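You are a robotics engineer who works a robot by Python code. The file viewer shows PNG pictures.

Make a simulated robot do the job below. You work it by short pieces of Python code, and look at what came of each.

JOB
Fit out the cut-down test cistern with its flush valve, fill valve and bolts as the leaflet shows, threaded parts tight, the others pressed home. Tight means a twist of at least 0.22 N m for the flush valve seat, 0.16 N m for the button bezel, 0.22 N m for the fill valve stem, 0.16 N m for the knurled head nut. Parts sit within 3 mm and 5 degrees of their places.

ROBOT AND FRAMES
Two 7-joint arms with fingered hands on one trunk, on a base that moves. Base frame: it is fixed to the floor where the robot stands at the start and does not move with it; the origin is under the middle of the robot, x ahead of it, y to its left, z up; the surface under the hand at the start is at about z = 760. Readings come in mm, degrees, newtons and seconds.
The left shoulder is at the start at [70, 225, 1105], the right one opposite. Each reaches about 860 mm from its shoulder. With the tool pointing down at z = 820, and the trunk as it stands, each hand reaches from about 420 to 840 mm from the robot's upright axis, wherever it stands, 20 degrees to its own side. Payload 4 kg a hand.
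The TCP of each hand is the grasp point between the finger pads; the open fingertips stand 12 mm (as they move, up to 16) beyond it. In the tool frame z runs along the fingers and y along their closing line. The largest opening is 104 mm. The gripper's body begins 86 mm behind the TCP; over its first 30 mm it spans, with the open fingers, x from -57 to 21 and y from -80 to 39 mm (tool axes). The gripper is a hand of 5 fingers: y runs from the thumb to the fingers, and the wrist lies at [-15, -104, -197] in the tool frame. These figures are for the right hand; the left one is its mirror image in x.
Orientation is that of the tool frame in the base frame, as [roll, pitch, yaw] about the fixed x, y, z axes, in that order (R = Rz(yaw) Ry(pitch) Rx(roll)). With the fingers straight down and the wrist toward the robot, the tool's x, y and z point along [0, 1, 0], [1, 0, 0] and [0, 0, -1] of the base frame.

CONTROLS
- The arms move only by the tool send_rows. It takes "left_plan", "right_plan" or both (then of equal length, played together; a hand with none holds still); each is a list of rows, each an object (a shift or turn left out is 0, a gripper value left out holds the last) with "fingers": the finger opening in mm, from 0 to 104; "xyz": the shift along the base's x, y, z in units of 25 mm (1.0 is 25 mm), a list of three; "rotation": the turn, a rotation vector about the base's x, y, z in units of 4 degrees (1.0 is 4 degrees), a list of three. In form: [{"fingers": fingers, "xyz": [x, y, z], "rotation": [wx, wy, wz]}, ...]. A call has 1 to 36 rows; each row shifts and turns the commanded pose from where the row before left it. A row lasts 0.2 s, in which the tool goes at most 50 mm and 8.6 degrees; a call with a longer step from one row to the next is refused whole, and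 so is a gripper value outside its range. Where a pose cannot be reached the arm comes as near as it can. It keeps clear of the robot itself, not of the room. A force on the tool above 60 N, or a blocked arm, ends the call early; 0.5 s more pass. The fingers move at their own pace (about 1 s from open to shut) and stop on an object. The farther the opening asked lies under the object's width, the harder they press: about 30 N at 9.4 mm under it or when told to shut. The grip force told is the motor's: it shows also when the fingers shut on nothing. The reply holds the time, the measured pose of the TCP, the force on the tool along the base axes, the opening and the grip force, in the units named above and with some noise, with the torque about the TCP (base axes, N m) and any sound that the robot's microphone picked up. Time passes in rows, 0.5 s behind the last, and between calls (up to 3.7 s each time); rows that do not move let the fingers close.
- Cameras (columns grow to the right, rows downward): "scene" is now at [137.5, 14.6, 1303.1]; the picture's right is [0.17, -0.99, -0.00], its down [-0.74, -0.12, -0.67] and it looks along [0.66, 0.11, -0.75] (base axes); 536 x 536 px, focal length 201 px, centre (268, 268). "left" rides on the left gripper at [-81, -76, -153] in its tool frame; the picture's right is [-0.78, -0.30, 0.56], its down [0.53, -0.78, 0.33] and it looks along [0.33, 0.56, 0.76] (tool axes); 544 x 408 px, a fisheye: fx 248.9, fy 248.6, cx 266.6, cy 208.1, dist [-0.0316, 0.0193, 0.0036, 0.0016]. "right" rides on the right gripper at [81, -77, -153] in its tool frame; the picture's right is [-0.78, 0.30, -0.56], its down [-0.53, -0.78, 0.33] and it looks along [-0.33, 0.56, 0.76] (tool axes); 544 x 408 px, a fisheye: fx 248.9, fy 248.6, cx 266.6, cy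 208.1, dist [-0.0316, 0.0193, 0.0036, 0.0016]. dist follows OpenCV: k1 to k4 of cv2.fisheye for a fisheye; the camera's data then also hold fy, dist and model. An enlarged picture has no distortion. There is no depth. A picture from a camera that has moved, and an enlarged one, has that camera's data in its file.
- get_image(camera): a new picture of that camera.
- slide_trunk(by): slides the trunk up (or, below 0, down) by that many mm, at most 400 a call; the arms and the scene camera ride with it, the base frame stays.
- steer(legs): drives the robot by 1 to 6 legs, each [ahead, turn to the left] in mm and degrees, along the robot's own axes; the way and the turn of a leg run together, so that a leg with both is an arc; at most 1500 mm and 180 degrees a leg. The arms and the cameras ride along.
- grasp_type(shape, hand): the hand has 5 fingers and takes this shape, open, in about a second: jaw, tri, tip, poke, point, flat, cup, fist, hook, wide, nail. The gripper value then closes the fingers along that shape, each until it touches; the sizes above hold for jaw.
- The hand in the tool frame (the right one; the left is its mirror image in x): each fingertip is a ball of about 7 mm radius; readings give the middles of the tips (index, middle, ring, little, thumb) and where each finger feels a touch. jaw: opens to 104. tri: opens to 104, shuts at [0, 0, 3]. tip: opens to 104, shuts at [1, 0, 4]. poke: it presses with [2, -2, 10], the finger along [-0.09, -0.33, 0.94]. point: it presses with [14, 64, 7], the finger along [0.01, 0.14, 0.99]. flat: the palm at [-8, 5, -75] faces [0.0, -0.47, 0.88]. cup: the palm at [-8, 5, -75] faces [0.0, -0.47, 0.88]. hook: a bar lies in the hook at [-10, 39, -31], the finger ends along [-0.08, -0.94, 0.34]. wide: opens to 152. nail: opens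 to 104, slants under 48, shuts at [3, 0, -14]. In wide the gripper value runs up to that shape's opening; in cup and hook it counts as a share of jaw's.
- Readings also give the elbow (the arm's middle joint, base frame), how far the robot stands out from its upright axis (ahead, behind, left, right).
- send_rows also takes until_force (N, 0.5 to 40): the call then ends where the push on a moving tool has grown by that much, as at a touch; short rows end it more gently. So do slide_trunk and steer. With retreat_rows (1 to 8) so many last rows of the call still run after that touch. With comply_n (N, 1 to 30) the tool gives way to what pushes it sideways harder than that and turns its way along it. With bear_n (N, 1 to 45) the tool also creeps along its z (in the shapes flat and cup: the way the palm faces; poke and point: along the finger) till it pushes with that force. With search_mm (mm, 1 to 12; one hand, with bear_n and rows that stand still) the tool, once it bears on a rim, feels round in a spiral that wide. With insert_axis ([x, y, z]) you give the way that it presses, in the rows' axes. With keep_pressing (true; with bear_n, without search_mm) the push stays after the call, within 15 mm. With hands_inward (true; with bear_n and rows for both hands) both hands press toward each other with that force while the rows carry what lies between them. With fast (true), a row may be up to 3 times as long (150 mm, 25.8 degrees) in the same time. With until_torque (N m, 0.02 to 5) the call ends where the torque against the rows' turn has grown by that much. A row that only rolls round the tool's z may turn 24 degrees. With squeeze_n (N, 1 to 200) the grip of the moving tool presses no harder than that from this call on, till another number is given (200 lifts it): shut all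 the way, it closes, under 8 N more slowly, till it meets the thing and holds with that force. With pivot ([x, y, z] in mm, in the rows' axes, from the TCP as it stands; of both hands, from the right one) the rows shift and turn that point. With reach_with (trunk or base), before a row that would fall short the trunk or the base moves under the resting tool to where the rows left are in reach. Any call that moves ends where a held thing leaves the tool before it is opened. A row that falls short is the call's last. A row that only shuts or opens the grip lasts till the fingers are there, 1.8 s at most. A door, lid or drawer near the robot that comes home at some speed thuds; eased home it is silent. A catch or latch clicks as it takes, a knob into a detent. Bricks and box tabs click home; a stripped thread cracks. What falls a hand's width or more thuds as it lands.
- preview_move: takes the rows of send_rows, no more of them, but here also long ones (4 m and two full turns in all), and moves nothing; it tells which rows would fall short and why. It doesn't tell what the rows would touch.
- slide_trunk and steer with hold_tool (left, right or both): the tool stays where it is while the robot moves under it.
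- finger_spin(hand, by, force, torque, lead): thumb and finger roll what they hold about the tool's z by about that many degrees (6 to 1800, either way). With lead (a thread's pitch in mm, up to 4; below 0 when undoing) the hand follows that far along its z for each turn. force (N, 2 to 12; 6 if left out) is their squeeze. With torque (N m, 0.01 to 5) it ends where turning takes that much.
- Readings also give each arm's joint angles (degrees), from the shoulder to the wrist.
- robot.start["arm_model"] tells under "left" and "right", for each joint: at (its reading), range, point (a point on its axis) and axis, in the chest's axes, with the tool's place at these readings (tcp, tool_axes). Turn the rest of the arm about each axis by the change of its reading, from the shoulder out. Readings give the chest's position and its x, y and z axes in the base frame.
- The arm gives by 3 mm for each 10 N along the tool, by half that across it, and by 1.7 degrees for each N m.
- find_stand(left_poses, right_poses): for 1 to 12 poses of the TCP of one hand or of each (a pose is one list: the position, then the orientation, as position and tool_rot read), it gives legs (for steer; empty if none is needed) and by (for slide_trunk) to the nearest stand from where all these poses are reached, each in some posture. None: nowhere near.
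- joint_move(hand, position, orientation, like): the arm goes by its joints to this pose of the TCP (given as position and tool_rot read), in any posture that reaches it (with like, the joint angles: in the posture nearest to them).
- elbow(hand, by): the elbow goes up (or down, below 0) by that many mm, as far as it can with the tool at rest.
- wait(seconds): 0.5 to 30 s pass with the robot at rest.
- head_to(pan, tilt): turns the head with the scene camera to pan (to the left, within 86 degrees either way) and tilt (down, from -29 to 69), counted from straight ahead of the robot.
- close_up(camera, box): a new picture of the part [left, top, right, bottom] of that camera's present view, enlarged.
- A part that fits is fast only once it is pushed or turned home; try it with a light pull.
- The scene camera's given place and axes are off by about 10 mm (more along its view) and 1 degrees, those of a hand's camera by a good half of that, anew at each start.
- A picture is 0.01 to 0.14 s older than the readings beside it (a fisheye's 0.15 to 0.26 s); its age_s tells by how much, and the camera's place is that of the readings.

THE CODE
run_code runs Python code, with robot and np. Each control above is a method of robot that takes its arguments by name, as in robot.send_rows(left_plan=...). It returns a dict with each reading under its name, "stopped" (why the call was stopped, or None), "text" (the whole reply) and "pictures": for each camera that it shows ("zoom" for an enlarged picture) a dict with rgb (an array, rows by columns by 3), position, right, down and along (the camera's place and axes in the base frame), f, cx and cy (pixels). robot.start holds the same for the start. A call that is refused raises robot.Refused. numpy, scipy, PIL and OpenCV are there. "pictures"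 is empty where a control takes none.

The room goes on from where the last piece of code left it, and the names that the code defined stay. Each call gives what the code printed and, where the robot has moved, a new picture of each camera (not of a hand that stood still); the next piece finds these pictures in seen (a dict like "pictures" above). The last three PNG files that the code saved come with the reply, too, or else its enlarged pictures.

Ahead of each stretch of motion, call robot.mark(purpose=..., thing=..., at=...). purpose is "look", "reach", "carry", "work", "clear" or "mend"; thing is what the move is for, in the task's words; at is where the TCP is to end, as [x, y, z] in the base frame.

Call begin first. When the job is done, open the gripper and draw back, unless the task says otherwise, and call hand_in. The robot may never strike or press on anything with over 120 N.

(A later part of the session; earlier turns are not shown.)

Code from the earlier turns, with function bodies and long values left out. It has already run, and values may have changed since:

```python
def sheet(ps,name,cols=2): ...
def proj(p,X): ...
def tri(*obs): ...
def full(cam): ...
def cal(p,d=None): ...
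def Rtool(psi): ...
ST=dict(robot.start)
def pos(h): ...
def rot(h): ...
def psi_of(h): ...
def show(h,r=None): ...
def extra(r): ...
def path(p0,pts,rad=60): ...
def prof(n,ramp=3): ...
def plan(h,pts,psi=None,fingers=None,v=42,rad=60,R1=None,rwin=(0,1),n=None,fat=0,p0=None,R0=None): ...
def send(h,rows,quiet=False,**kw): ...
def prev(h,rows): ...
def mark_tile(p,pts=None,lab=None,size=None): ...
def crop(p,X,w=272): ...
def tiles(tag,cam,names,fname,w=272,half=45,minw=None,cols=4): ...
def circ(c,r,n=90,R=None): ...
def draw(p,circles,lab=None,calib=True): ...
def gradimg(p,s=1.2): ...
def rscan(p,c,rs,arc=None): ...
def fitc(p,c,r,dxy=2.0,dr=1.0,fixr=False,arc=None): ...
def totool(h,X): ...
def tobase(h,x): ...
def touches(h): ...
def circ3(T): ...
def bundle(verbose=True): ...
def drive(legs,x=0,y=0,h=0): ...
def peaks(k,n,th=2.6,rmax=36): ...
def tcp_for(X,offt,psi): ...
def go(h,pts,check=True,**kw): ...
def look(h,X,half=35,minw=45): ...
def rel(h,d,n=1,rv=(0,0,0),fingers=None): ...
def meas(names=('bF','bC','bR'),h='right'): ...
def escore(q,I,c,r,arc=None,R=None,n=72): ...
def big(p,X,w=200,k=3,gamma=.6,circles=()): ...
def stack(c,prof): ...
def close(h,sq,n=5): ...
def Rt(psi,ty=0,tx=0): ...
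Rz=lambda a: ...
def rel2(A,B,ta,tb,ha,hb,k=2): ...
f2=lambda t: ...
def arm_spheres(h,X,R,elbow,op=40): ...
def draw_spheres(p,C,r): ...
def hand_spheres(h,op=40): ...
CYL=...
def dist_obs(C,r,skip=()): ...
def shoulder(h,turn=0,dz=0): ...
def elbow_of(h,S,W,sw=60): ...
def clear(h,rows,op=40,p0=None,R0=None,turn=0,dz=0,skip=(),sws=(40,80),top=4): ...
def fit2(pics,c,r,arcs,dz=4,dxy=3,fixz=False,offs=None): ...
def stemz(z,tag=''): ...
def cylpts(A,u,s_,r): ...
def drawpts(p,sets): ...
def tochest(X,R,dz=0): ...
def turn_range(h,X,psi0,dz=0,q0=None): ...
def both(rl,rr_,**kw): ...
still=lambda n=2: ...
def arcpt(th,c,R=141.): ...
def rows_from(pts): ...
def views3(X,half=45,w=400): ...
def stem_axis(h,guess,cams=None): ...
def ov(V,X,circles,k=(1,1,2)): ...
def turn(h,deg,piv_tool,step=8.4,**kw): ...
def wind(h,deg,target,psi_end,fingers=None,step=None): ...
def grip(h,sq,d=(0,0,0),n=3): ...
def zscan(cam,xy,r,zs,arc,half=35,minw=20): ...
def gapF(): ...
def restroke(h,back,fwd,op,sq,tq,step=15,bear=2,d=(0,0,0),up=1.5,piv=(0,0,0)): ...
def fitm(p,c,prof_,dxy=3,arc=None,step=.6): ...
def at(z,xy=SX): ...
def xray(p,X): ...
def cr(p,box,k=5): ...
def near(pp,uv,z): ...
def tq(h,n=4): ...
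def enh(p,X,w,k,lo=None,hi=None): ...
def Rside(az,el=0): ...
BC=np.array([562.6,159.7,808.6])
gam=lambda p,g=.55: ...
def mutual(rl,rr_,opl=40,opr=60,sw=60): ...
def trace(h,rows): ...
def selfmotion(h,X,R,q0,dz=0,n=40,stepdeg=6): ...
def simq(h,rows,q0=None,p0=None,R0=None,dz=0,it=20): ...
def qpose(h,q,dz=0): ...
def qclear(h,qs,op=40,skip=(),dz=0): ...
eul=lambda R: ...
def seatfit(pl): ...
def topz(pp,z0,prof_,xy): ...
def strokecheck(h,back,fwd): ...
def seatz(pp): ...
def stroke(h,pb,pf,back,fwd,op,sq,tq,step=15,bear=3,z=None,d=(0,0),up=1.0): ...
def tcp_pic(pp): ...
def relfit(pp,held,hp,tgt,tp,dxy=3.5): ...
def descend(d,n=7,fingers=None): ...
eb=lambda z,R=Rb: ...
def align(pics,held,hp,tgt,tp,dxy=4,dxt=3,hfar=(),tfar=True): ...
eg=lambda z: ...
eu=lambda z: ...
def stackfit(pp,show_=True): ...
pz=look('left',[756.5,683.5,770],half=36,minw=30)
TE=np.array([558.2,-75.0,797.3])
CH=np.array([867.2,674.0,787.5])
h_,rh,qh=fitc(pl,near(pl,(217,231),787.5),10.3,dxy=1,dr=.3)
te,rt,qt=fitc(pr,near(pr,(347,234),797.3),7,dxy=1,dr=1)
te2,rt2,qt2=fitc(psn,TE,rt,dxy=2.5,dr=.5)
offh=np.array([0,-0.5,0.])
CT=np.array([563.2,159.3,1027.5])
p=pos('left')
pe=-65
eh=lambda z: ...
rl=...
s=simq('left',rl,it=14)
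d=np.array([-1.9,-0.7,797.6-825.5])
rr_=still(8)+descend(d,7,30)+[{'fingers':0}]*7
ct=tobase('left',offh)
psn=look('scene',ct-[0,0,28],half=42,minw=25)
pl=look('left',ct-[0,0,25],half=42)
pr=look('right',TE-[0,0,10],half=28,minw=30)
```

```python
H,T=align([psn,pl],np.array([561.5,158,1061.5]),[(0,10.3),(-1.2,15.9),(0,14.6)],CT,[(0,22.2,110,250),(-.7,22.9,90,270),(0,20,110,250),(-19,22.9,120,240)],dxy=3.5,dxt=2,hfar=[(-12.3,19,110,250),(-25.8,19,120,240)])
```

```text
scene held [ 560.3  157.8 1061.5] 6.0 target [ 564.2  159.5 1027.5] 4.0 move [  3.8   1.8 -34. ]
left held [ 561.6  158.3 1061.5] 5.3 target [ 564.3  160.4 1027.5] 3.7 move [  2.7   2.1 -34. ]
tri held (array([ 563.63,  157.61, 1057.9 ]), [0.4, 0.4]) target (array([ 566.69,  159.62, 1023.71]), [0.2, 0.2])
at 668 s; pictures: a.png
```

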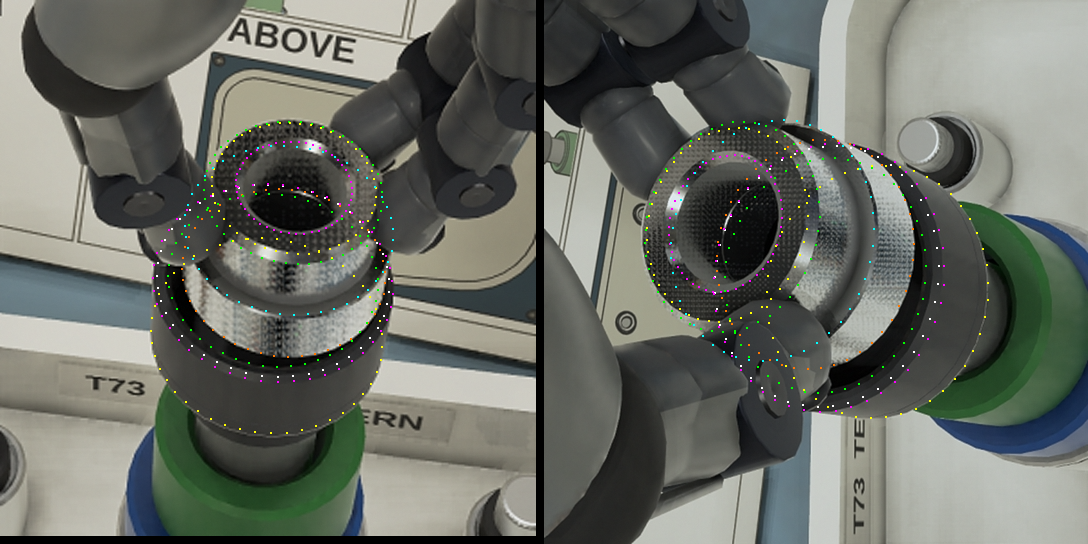

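```python
r=send('left',rel('left',[2.8,1.9,-2.5],1)+rel('left',[0,0,-25],8),until_force=3.5)
r=send('left',still(2))
ct=tobase('left',offh);print(ct)
psn=look('scene',ct-[0,0,18],half=38,minw=25);pl=look('left',ct-[0,0,15],half=38)
sheet([gam(psn,.7),gam(pl,.7)],'a.png',2)
```

```text
left t 670.6 pos [ 566.3  158.6 1039.6] rot [180.0, 0.3, 24.8] F [-0.7, 0.1, 0.9] T [-0.01, 0.01, 0.01] open 23.5 grip 11.6 | stop: stopped in row 9 (left hand): the force on the tool changed by as much as was asked; the commanded pose now lies on the row's line, as far along as the tool got
   > left_touch: [[-7.1, 14.0, 5.3], [5.5, 14.0, 3.2], -, -, [0.8, -16.4, 2.7]]
   > right_touch: [[5.1, 6.8, 3.4], [-7.0, 6.5, 3.9], -, -, [0.5, -7.0, 3.6]]
   > left joints allow a turn about the tool's z of: [200.0, -160.0]
   > stopped in row 9 (left hand): the force on the tool changed by as much as was asked; the commanded pose now lies on the row's line, as far along as the tool got
left t 671.2 pos [ 566.2  158.7 1039.5] rot [180.0, 0.3, 24.8] F [-0.6, -0.4, 1.1] T [-0.03, -0.05, 0.02] open 23.5 grip 11.7 | stop: None
   > left_mean force: [0.06, -0.02, 1.01]
   > left_touch: [[-7.1, 13.5, 5.2], [5.1, 14.1, 3.0], -, -, [0.1, -15.3, 3.4]]
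   > right_mean force: [0.26, 0.09, 0.21]
   > right_touch: [[4.7, 7.7, 4.3], [-6.3, 6.7, 2.7], -, -, [0.5, -7.4, 2.4]]
   > left joints allow a turn about the tool's z of: [200.0, -160.0]
[ 565.99  159.15 1039.5 ]
at 671 s; pictures: scene, left, a.png
```

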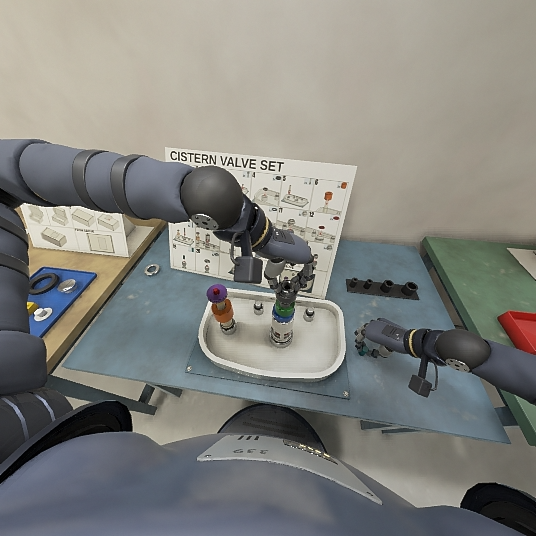

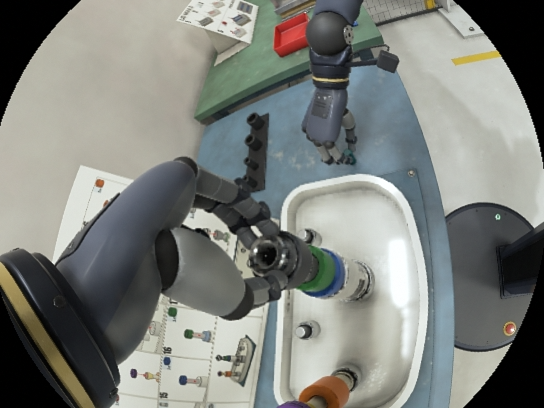

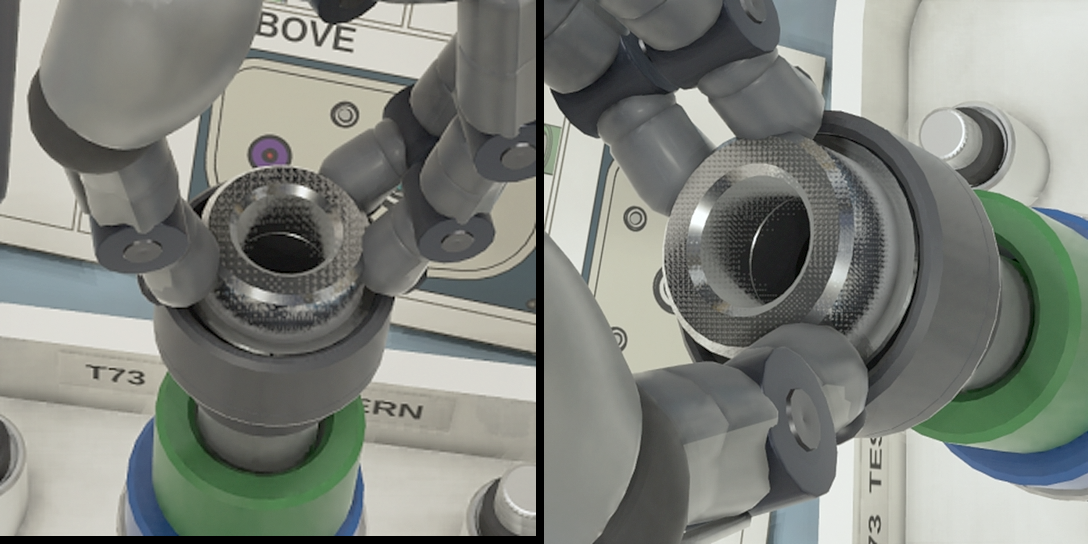

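```python
robot.mark(purpose='work',thing='button housing',at=[566.,158.7,1038.])
r=send('left',still(7),bear_n=14,squeeze_n=22)
psn=look('scene',ct-[0,0,18],half=38,minw=25);pl=look('left',ct-[0,0,15],half=38)
sheet([gam(psn,.7),gam(pl,.7)],'a.png',2)
```

```text
left t 672.8 pos [ 565.8  158.1 1039.4] rot [179.6, -0.1, 25.0] F [0.6, 0.2, 12.8] T [-0.08, 0.03, 0.07] open 20.6 grip 22.3 | stop: None
   > left_mean force: [-0.02, 0.78, 11.92]
   > left_touch: [[-8.5, 16.9, 6.3], [6.5, 13.9, 6.0], -, -, [1.5, -16.0, 3.8]]
   > right_mean force: [-0.19, -0.06, 0.25]
   > right_touch: [[4.7, 7.0, 3.7], [-5.0, 8.2, 5.1], -, -, [-0.3, -8.1, 3.1]]
   > left joints allow a turn about the tool's z of: [200.0, -160.0]
at 673 s; pictures: scene, left, a.png
```

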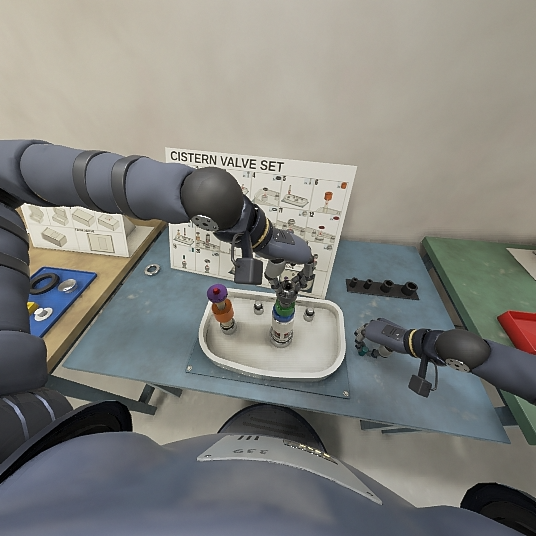

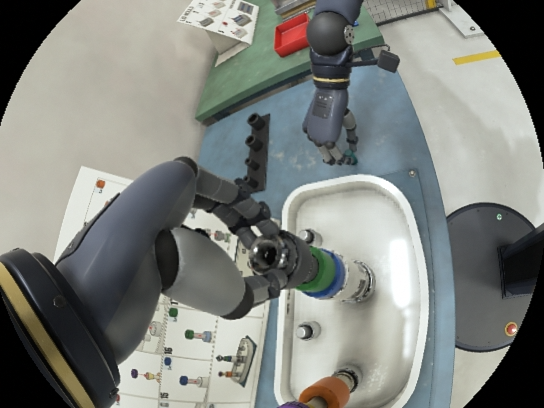

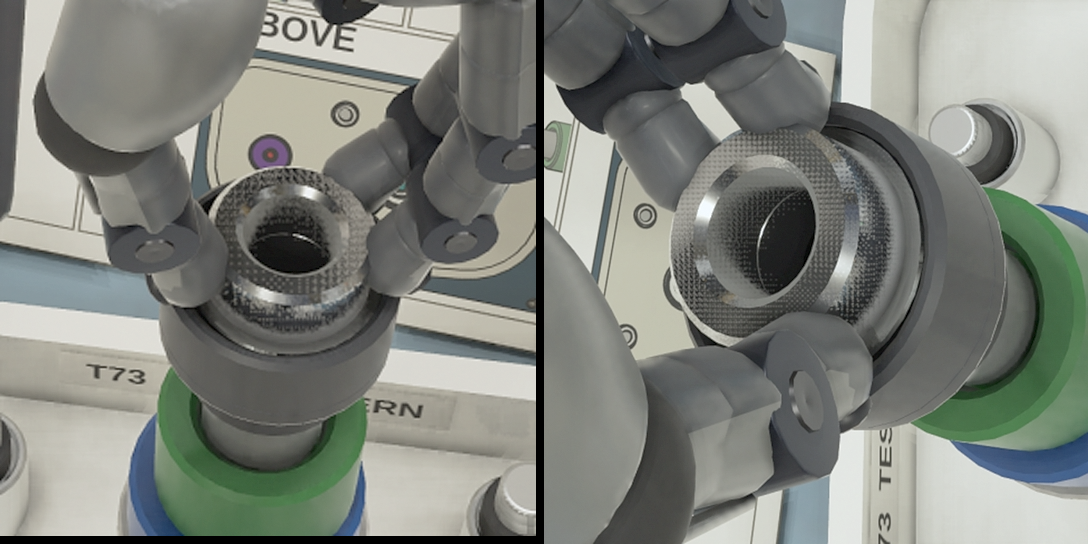

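```python
a=robot.close_up(camera='scene',box=[168,243,194,269])['pictures']['zoom']
b=robot.close_up(camera='scene',box=[195,248,221,274])['pictures']['zoom']
c=robot.close_up(camera='scene',box=[300,235,330,265])['pictures']['zoom']
pf=full('left');print(proj(cal(pf),np.array([[800,590,790],[790,520,790],[790,380,800]])))
d=robot.close_up(camera='left',box=[205,335,265,395])['pictures']['zoom']
sheet([a,b,c,d],'a.png',2)
```

```text
[[232.43 460.24]
 [236.7  438.54]
 [235.72 385.73]]
at 673 s; pictures: a.png
```

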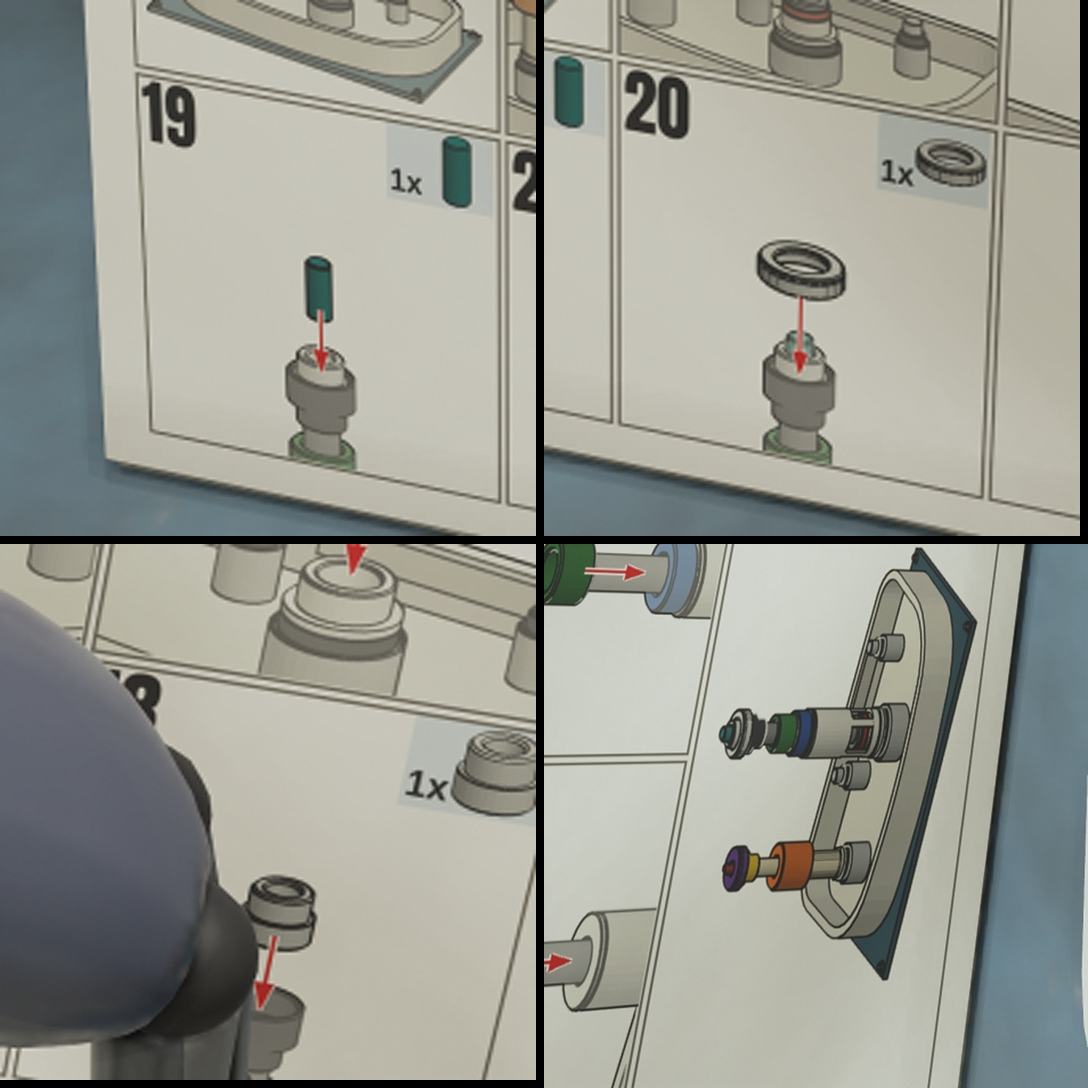

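```python
p_before=look('scene',at(1010,BC),half=45,minw=25)
r=send('left',rel('left',[0,0.6,9],4)+still(3))
p_after=look('scene',at(1010,BC),half=45,minw=25)
sheet([gam(p_before,.6),gam(p_after,.6)],'a.png',2)
```

```text
left t 674.3 pos [ 565.2  160.1 1041.8] rot [-179.9, 0.0, 24.9] F [0.3, 0.5, -0.9] T [-0.01, 0.02, 0.02] open 20.7 grip 21.7 | stop: None
   > left_mean force: [0.63, 0.16, -0.32]
   > left_touch: [[-7.4, 15.1, 3.7], [6.0, 15.4, 6.4], -, -, [-0.1, -14.9, 2.9]]
   > right_mean force: [0.2, 0.11, 0.36]
   > right_touch: [[5.0, 7.4, 3.8], [-5.5, 7.6, 4.6], -, -, [0.1, -8.7, 3.0]]
   > left joints allow a turn about the tool's z of: [200.0, -170.0]
at 674 s; pictures: scene, a.png
```

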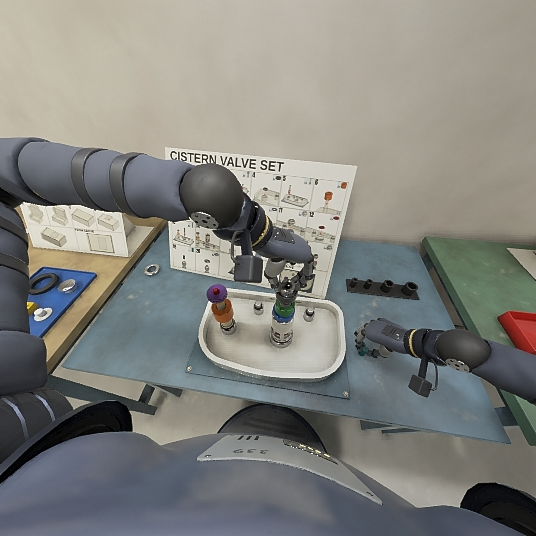

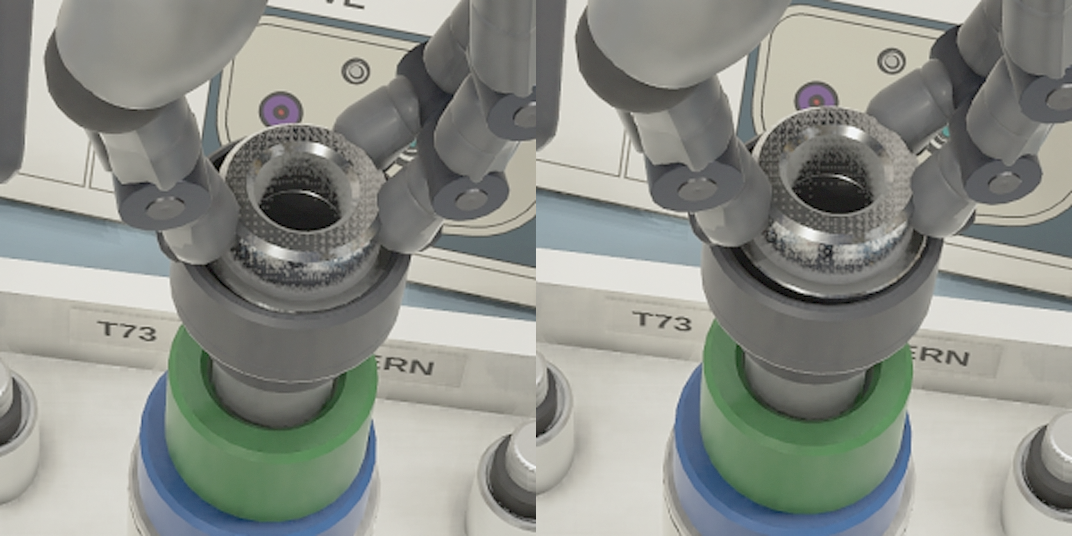

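```python
ty=rot('left')[:,1]
r=send('left',rel('left',[0,0,-2.2],1)+[{'fingers':32}]*2+rel('left',[-0.8*ty[0],-0.8*ty[1],16],2)+[{'fingers':9}]*2+still(1))
print(ST['left_fingertips'])
psn=look('scene',at(1030,BC),half=38,minw=25);pl=look('left',at(1032,BC),half=38)
sheet([gam(psn,.7),gam(pl,.7)],'a.png',2)
```

```text
left t 677.8 pos [ 564.3  161.3 1054.7] rot [-179.9, 0.0, 24.9] F [0.4, -0.6, 0.0] T [0.02, -0.01, 0.04] open 7.7 grip 0.0 | stop: None
   > left_mean force: [-0.14, 0.22, 0.19]
   > right_mean force: [0.27, 0.04, 0.03]
   > right_touch: [[6.8, 6.8, 4.4], [-6.5, 6.9, 3.4], -, -, [0.7, -6.6, 3.1]]
   > left joints allow a turn about the tool's z of: [200.0, -170.0]
[[-7.8, 11.7, 3.5], [9.6, 11.4, 4.2], [25.7, -6.5, -54.2], [36.4, -7.4, -61.4], [0.9, -12.7, 2.5]]
at 678 s; pictures: scene, left, a.png
```

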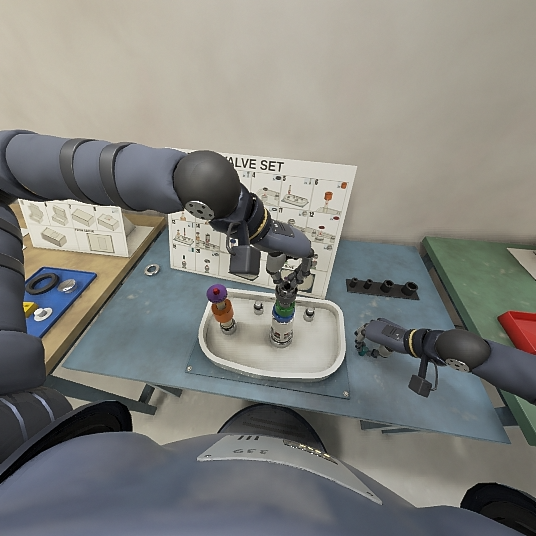

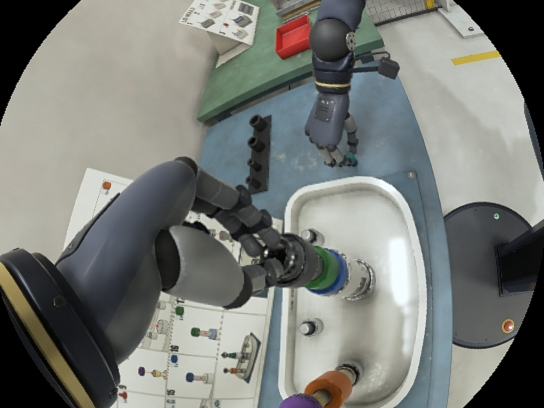

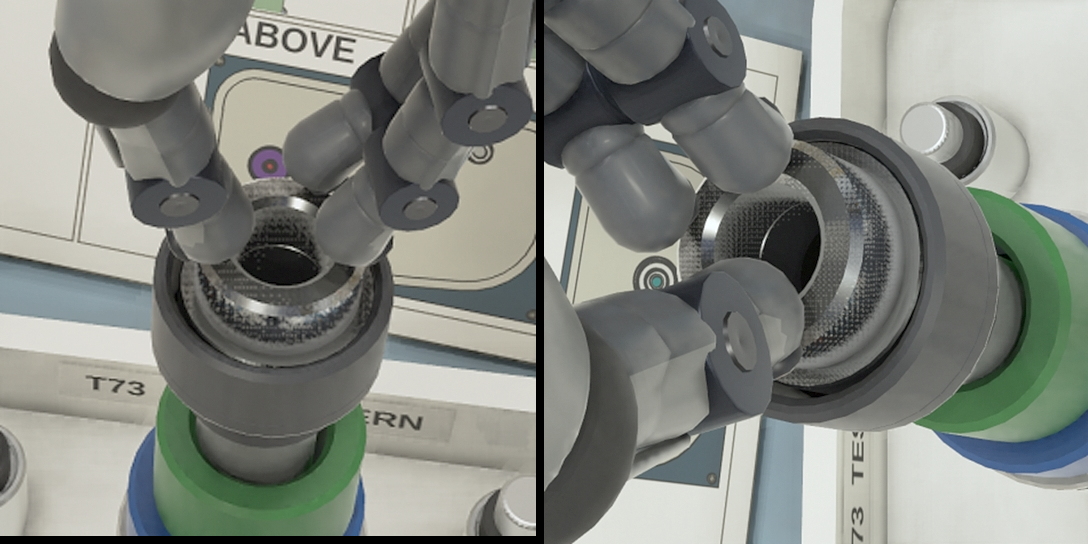

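```python
r=send('left',rel('left',[0,0,-7],4),until_force=2.5)
r=send('left',still(8),bear_n=22)
psn=look('scene',at(1030,BC),half=38,minw=25);pl=look('left',at(1032,BC),half=38)
sheet([gam(psn,.7),gam(pl,.7)],'a.png',2)
```

```text
left t 679.2 pos [ 565.5  161.4 1052.5] rot [-179.9, 0.0, 24.9] F [-0.7, -0.3, 1.2] T [-0.01, 0.0, 0.01] open 8.6 grip 0.0 | stop: stopped in row 4 (left hand): the force on the tool changed by as much as was asked; the commanded pose now lies on the row's line, as far along as the tool got
   > left_touch: [[-5.0, 12.8, 11.9], -, -, -, -]
   > right_touch: [[6.2, 6.6, 4.0], [-5.9, 6.6, 3.9], -, -, [0.3, -6.8, 2.3]]
   > left joints allow a turn about the tool's z of: [200.0, -170.0]
   > stopped in row 4 (left hand): the force on the tool changed by as much as was asked; the commanded pose now lies on the row's line, as far along as the tool got
left t 681.0 pos [ 566.3  159.6 1051. ] rot [179.2, -0.2, 25.0] F [0.0, 0.3, 20.7] T [-0.23, -0.02, 0.02] open 9.5 grip 0.0 | stop: None
   > left_mean force: [0.33, -0.8, 18.58]
   > left_touch: [[-6.2, 11.9, 12.0], [9.7, 8.8, 11.7], -, -, [3.0, -14.7, 10.9]]
   > right_mean force: [-0.12, -0.05, 0.13]
   > right_touch: [[5.3, 6.0, 4.4], [-4.5, 7.1, 5.4], -, -, [0.9, -8.5, 3.3]]
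   > left joints allow a turn about the tool's z of: [200.0, -170.0]
at 681 s; pictures: scene, left, a.png
```

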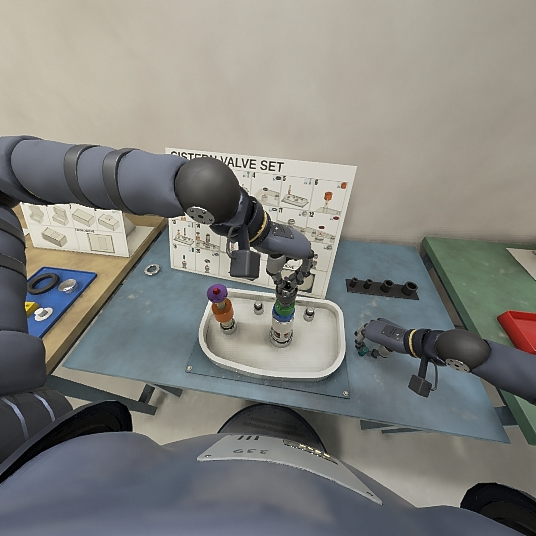

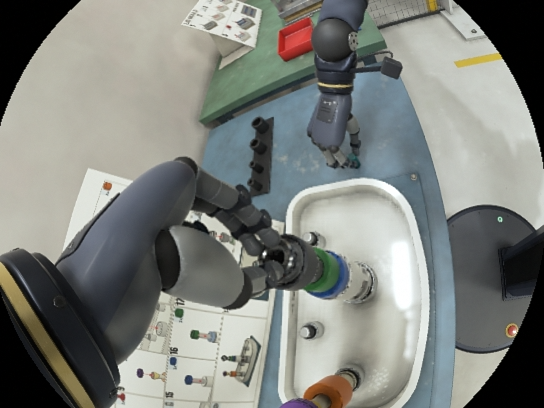

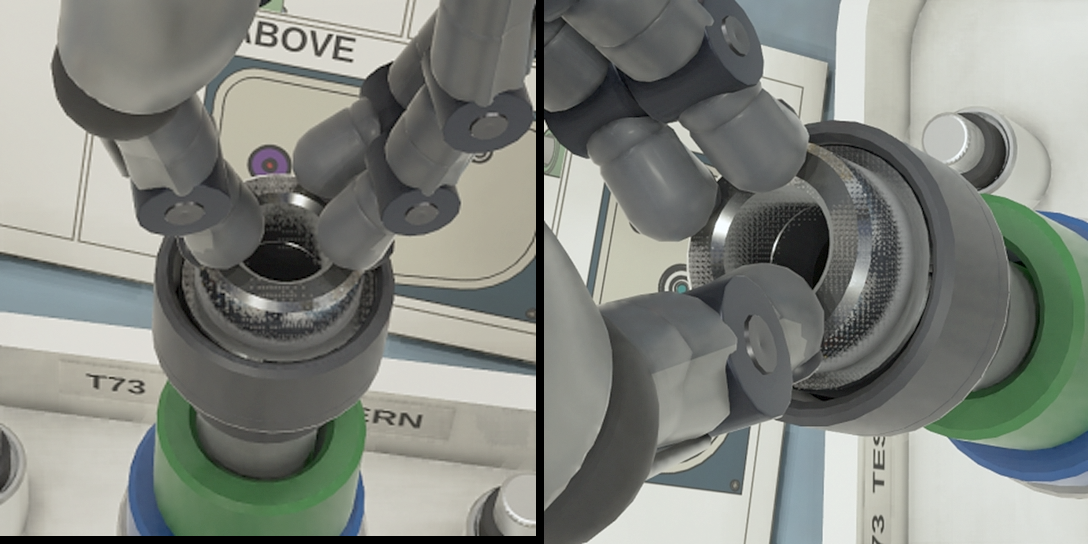

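```python
pl0=pl
r=send('left',still(8),bear_n=34)
psn=look('scene',at(1030,BC),half=38,minw=25);pl=look('left',at(1032,BC),half=38)
sheet([gam(psn,.7),gam(pl,.7)],'a.png',2)
```

```text
left t 682.9 pos [ 565.   158.8 1051.3] rot [178.4, -0.4, 25.0] F [-0.8, 0.9, 34.8] T [-0.36, -0.01, -0.05] open 8.8 grip 0.0 | stop: None
   > left_mean force: [0.41, 0.71, 32.68]
   > left_touch: [[-6.3, 12.0, 11.7], [8.9, 8.9, 11.9], -, -, [3.9, -15.4, 11.1]]
   > right_mean force: [0.02, 0.05, -0.12]
   > right_touch: [[6.4, 6.2, 4.3], [-5.5, 7.0, 5.2], -, -, [1.6, -8.3, 3.4]]
   > left joints allow a turn about the tool's z of: [200.0, -160.0]
at 683 s; pictures: scene, a.png
```

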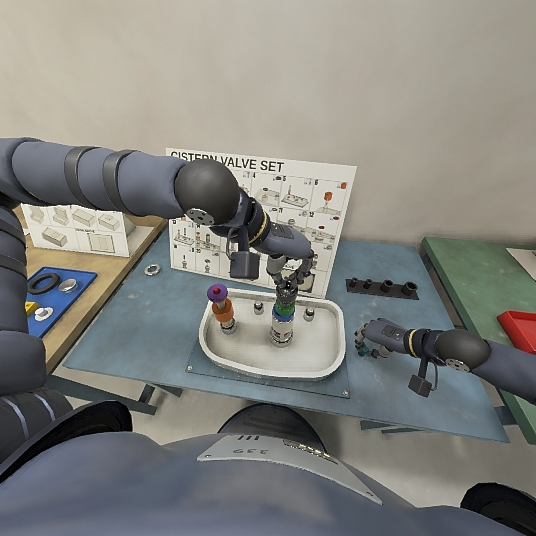

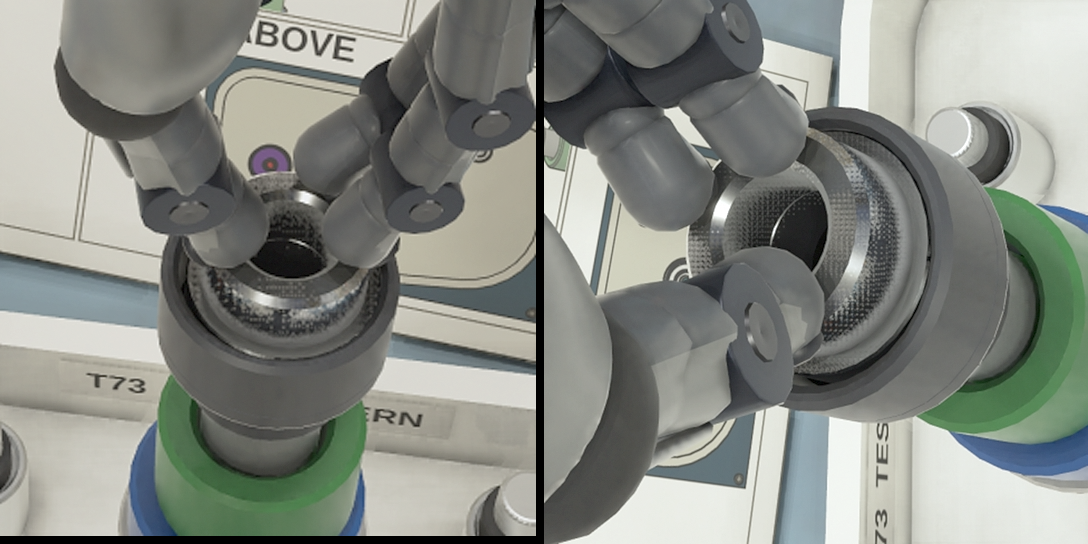

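```python
bz,rb_,qb=fitc(pz,near(pz,(226,247),773),17.5,dxy=1,dr=1.5);print(bz,rb_)
CYL.pop('chrome');CYL.pop('teal');CYL['housing']=(563,159.5,16,1040)
BZ=np.array([758.5,685.0,773.]);p=pos('left')
rl=rel('left',[0,0,16],2)+plan('left',[p+[0,0,32],[620,260,1085],[700,560,980],BZ+[-12,-15,90],BZ+[0,0,32]],psi=-25,rad=55,p0=p,R0=Rtool(-65),fingers=66,fat=.4,rwin=(.15,.9))+still(2)
s=simq('left',rl,p0=p-[0,0,16],it=14);print(len(rl),s[-1][0].round(),max(t[1] for t in s).round(1),qclear('left',[t[0] for t in s[2:]],op=40))
p=pos('right');HT=np.array([563.3,159.3,1039.5]);offp=np.array([0,0.,-3.2])
ep=lambda z:tcp_for([HT[0],HT[1],z],offp,85)
rr_=still(3)+plan('right',[p+[3,0,130],[585,-10,1060],ep(1112)+[3,-14,0],ep(1084)],psi=85,rad=60,v=40,rwin=(.15,.9))+still(2)
s=simq('right',rr_,it=14);print(len(rr_),s[-1][0].round(),max(t[1] for t in s).round(1),qclear('right',[t[0] for t in s],op=12));mutual(rl,rr_,sw=90);trace('right',rr_)
robot.mark(purpose='carry',thing='teal button pin',at=[563.3,159.3,1050.])
r=both(rl,rr_)
ct=tobase('right',offp)
psn=look('scene',ct-[0,0,32],half=40,minw=25);pr=look('right',ct-[0,0,28],half=38)
sheet([gam(psn,.8),gam(pr,.8)],'a.png',2)
```

```text
[759.23 688.11 773.  ] 18.569278214655288
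23 [  74.   71. -102.   62.  134.  -36.  -59.] 0.0 [('housing', (13, 0, 22)), ('cup', (21, 0, 22)), ('tube', (45, 0, 22)), ('leaflet', (60, 18, 23))]
19 [ 88.  31. -66. 121.  97. -73.   5.] 0.0 [('housing', (30, 18, 22)), ('cup', (42, 18, 22)), ('tube', (64, 18, 22)), ('green', (95, 18, 22))]
hand to hand (234, 0, [23, 11])
[[555, -75, 796], [555, -75, 796], [555, -75, 796], [555, -75, 805], [556, -75, 828], [556, -75, 864], [558, -72, 903], [562, -64, 942], [569, -49, 979], [576, -32, 1014], [580, -8, 1045], [580, 24, 1069], [576, 61, 1082], [572, 99, 1094], [567, 134, 1097], [564, 154, 1088], [563, 159, 1081], [563, 159, 1081], [563, 159, 1081]]
left t 687.6 pos [759.6 686.7 803.3] rot [-179.9, 0.2, 64.9] F [0.0, 0.3, -0.5] T [0.02, 0.03, -0.03] open 66.2 grip 0.0 | stop: None
right t 687.6 pos [ 565.2  158.9 1080.8] rot [-179.9, -0.1, 174.7] F [-0.6, -0.3, 0.1] T [0.01, -0.01, 0.01] open 7.7 grip 12.1 | stop: None
   > left_mean force: [-0.36, 0.28, 0.09]
   > right_mean force: [0.14, -0.34, -0.15]
   > right_touch: [[6.0, 6.3, 4.5], [-4.8, 7.1, 5.4], -, -, [0.6, -8.3, 3.2]]
   > left joints allow a turn about the tool's z of: [40.0, -10.0]
   > right joints allow a turn about the tool's z of: [180.0, -180.0]
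at 688 s; pictures: scene, right, left, a.png
```

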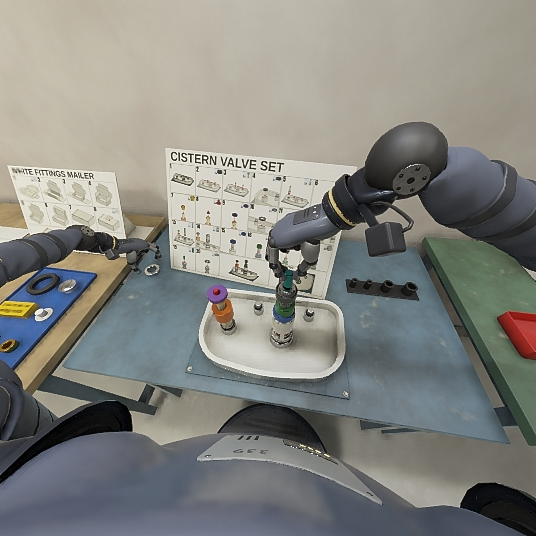

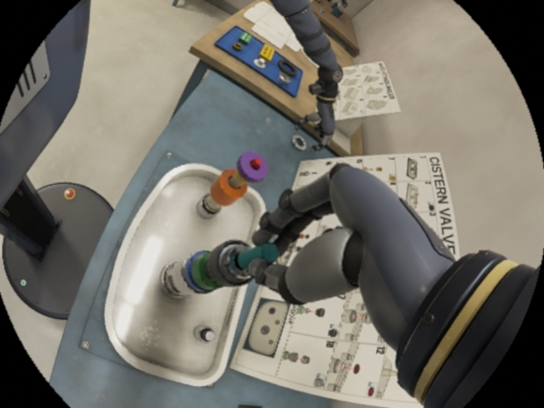

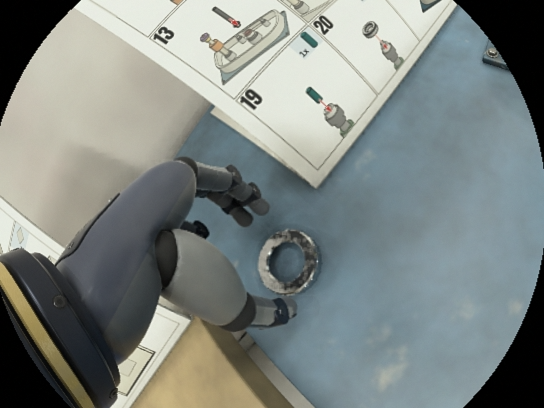

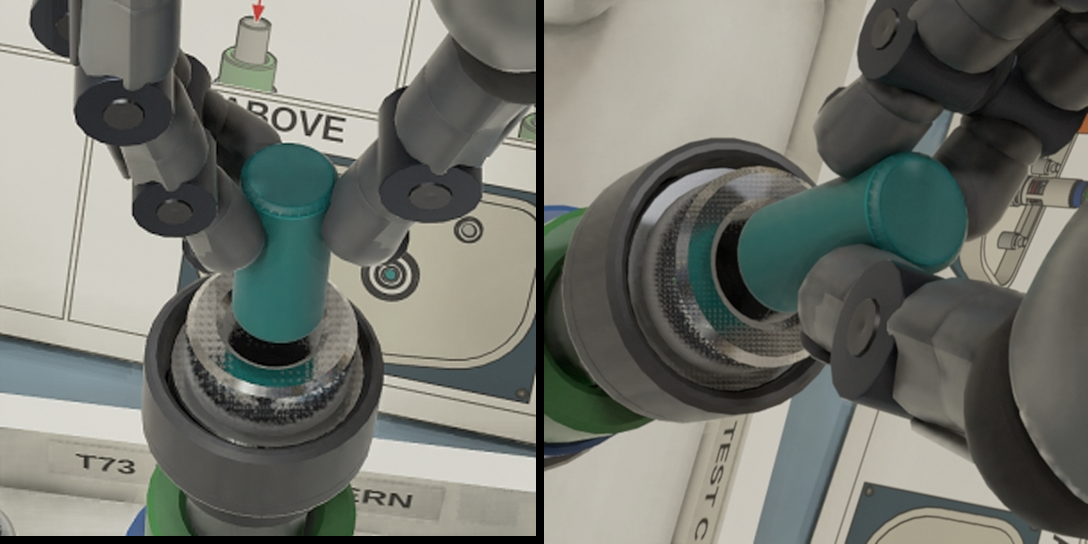

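```python
H,T=align([psn,pr],ct,[(-1.3,8.3)],HT,[(0,10.3,110,250),(-1.2,15.9,70,290),(0,14.6,70,290),(-12,22.2,90,270),(-12.7,22.9,90,270)],dxy=3,dxt=2.5,hfar=[(-36,8.3,110,250),(-20,8.3,85,95),(-20,8.3,265,275)])
for pp in (psn,pr):
    cp_=np.array(cal(pp)['position']);az=np.degrees(np.arctan2(HT[1]-cp_[1],HT[0]-cp_[0]))
    print(pp['cam'],'top',fitm(pp,ct,[(-1.3,8.3)],dxy=3)[0].round(1),'foot',fitm(pp,ct-[0,0,36],[(0,8.3,(az+90,az+270))],dxy=3)[0].round(1))
```

```text
scene held [ 562.   158.3 1084. ] 4.9 target [ 563.9  158.8 1039.5] 4.7 move [  1.9   0.5 -44.5]
right held [ 562.5  159.8 1084. ] 4.6 target [ 564.2  160.7 1039.5] 4.5 move [  1.6   0.9 -44.5]
tri held (array([ 560.78,  158.5 , 1086.15]), [0.5, 0.5]) target (array([ 562.1 ,  159.1 , 1042.79]), [0.6, 0.6])
scene top [ 563.5  158.9 1084. ] foot [ 561.9  158.3 1048. ]
right top [ 564.4  160.9 1084. ] foot [ 562.6  159.6 1048. ]
at 688 s; pictures: a.png
```

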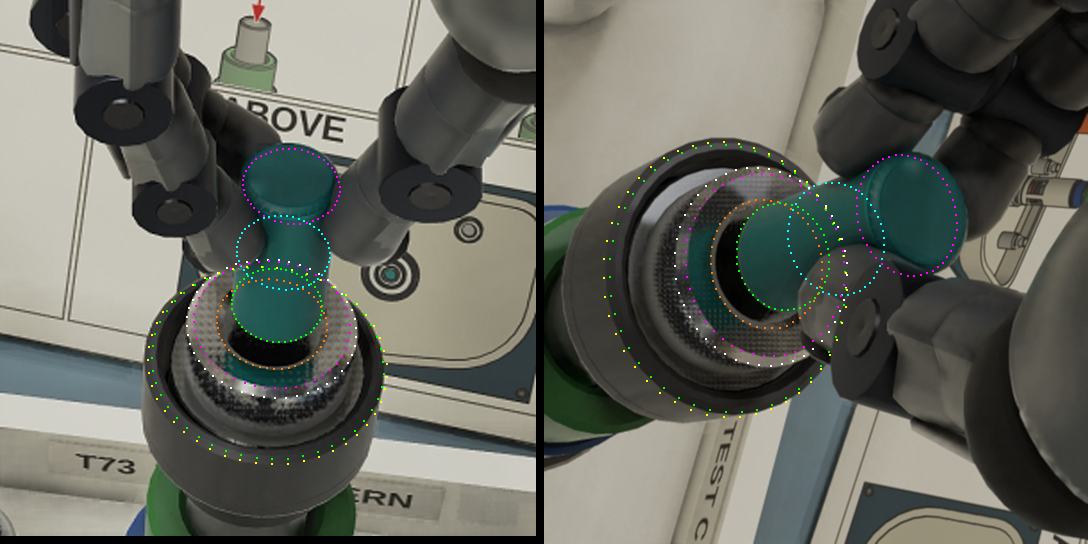

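```python
r=send('right',rel('right',[1.3,0.6,-2.5],1)+rel('right',[0,0,-32],8),until_force=2.5)
r=send('right',still(2))
ct=tobase('right',offp);print(ct)
psn=look('scene',at(1038,BC),half=36,minw=25);pr=look('right',at(1040,BC),half=34)
sheet([gam(psn,.8),gam(pr,.8)],'a.png',2)
```

```text
right t 689.9 pos [ 568.   161.  1051.4] rot [-179.9, -0.1, 174.7] F [-0.2, 1.1, 1.2] T [0.02, -0.01, -0.03] open 7.9 grip 12.0 | stop: stopped in row 9 (right hand): the force on the tool changed by as much as was asked; the commanded pose now lies on the row's line, as far along as the tool got
   > right_touch: [[6.1, 5.7, 3.5], [-5.7, 7.1, 4.6], -, -, [1.1, -7.6, 3.6]]
   > right joints allow a turn about the tool's z of: [180.0, -180.0]
   > stopped in row 9 (right hand): the force on the tool changed by as much as was asked; the commanded pose now lies on the row's line, as far along as the tool got
right t 690.4 pos [ 568.   160.9 1051.4] rot [-179.9, -0.1, 174.7] F [-0.3, -0.4, 0.9] T [0.05, 0.0, 0.0] open 7.9 grip 11.8 | stop: None
   > left_mean force: [-0.18, 0.2, -0.1]
   > right_mean force: [-0.08, -0.13, 1.11]
   > right_touch: [[6.0, 7.1, 3.7], [-6.0, 7.3, 5.3], -, -, [0.6, -8.5, 3.6]]
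   > right joints allow a turn about the tool's z of: [180.0, -180.0]
[ 568.01  160.91 1054.6 ]
at 690 s; pictures: scene, right, a.png
```

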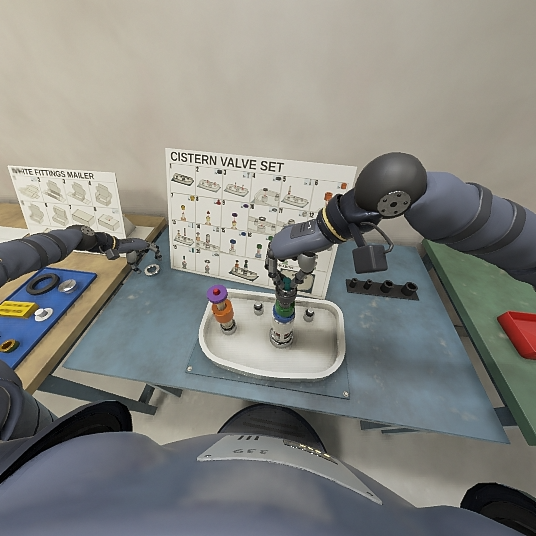

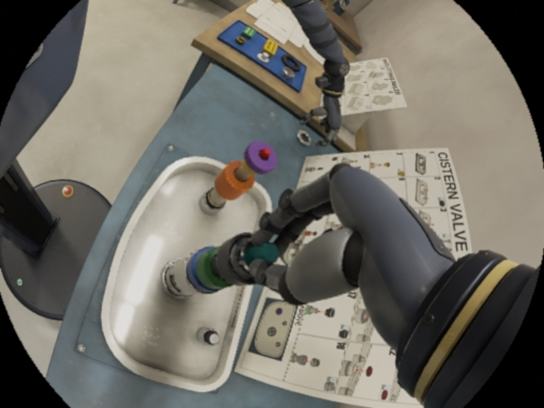

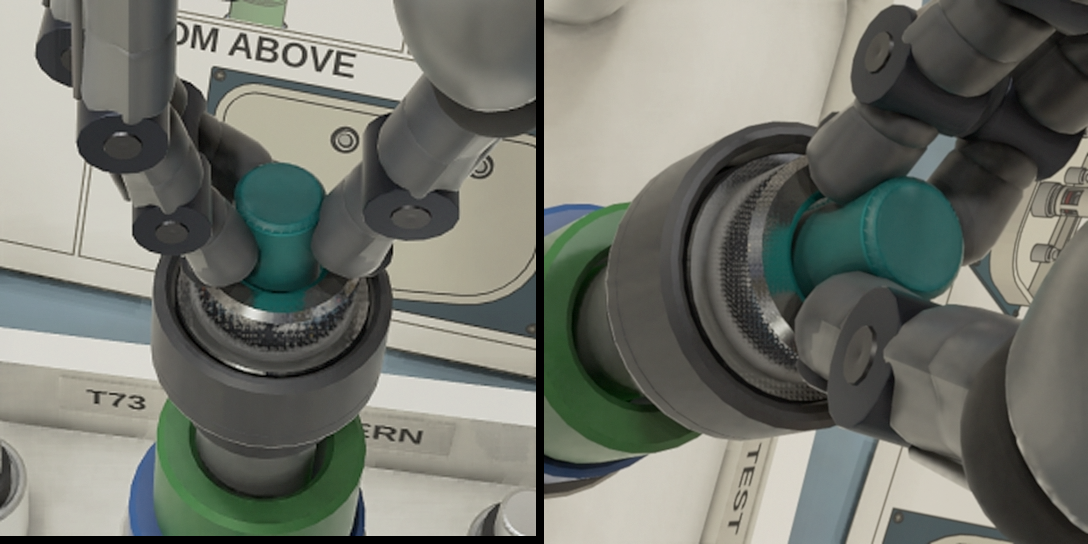

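```python
p_before=psn
r=send('right',rel('right',[0,0,1],1,fingers=24)+[{'fingers':24}]+rel('right',[0,0,17],2)+still(2))
psn=look('scene',at(1038,BC),half=36,minw=25);pr=look('right',at(1040,BC),half=34)
ims=[]
for pp in (p_before,psn):
    h_,q=fitm(pp,HT,[(-1.2,15.9,(110,250)),(-12,22.2,(90,270)),(-12.7,22.9,(90,270))],dxy=2.5);X,q2=topz(pp,1052,[(-1.3,8.3),(0,7)],h_[:2]);print(h_,X,q2);ims.append(draw(pp,[(h_-[0,0,1.2],15.9),(X-[0,0,1.3],8.3)]))
sheet(ims+[pr],'a.png',3)
```

```text
right t 692.6 pos [ 566.5  160.  1070.5] rot [-179.8, -0.1, 174.7] F [0.0, 0.4, -0.2] T [-0.01, -0.02, 0.04] open 22.3 grip 0.3 | stop: None
   > left_mean force: [0.06, 0.17, -0.38]
   > right_mean force: [-0.32, 0.2, 0.14]
   > right joints allow a turn about the tool's z of: [180.0, -180.0]
[ 565.71  159.89 1039.5 ] [ 565.7  160.3 1057.5] 4.5
[ 567.16  158.7  1039.5 ] [ 567.2  159.9 1048.2] 4.2
at 693 s; pictures: scene, right, a.png
```

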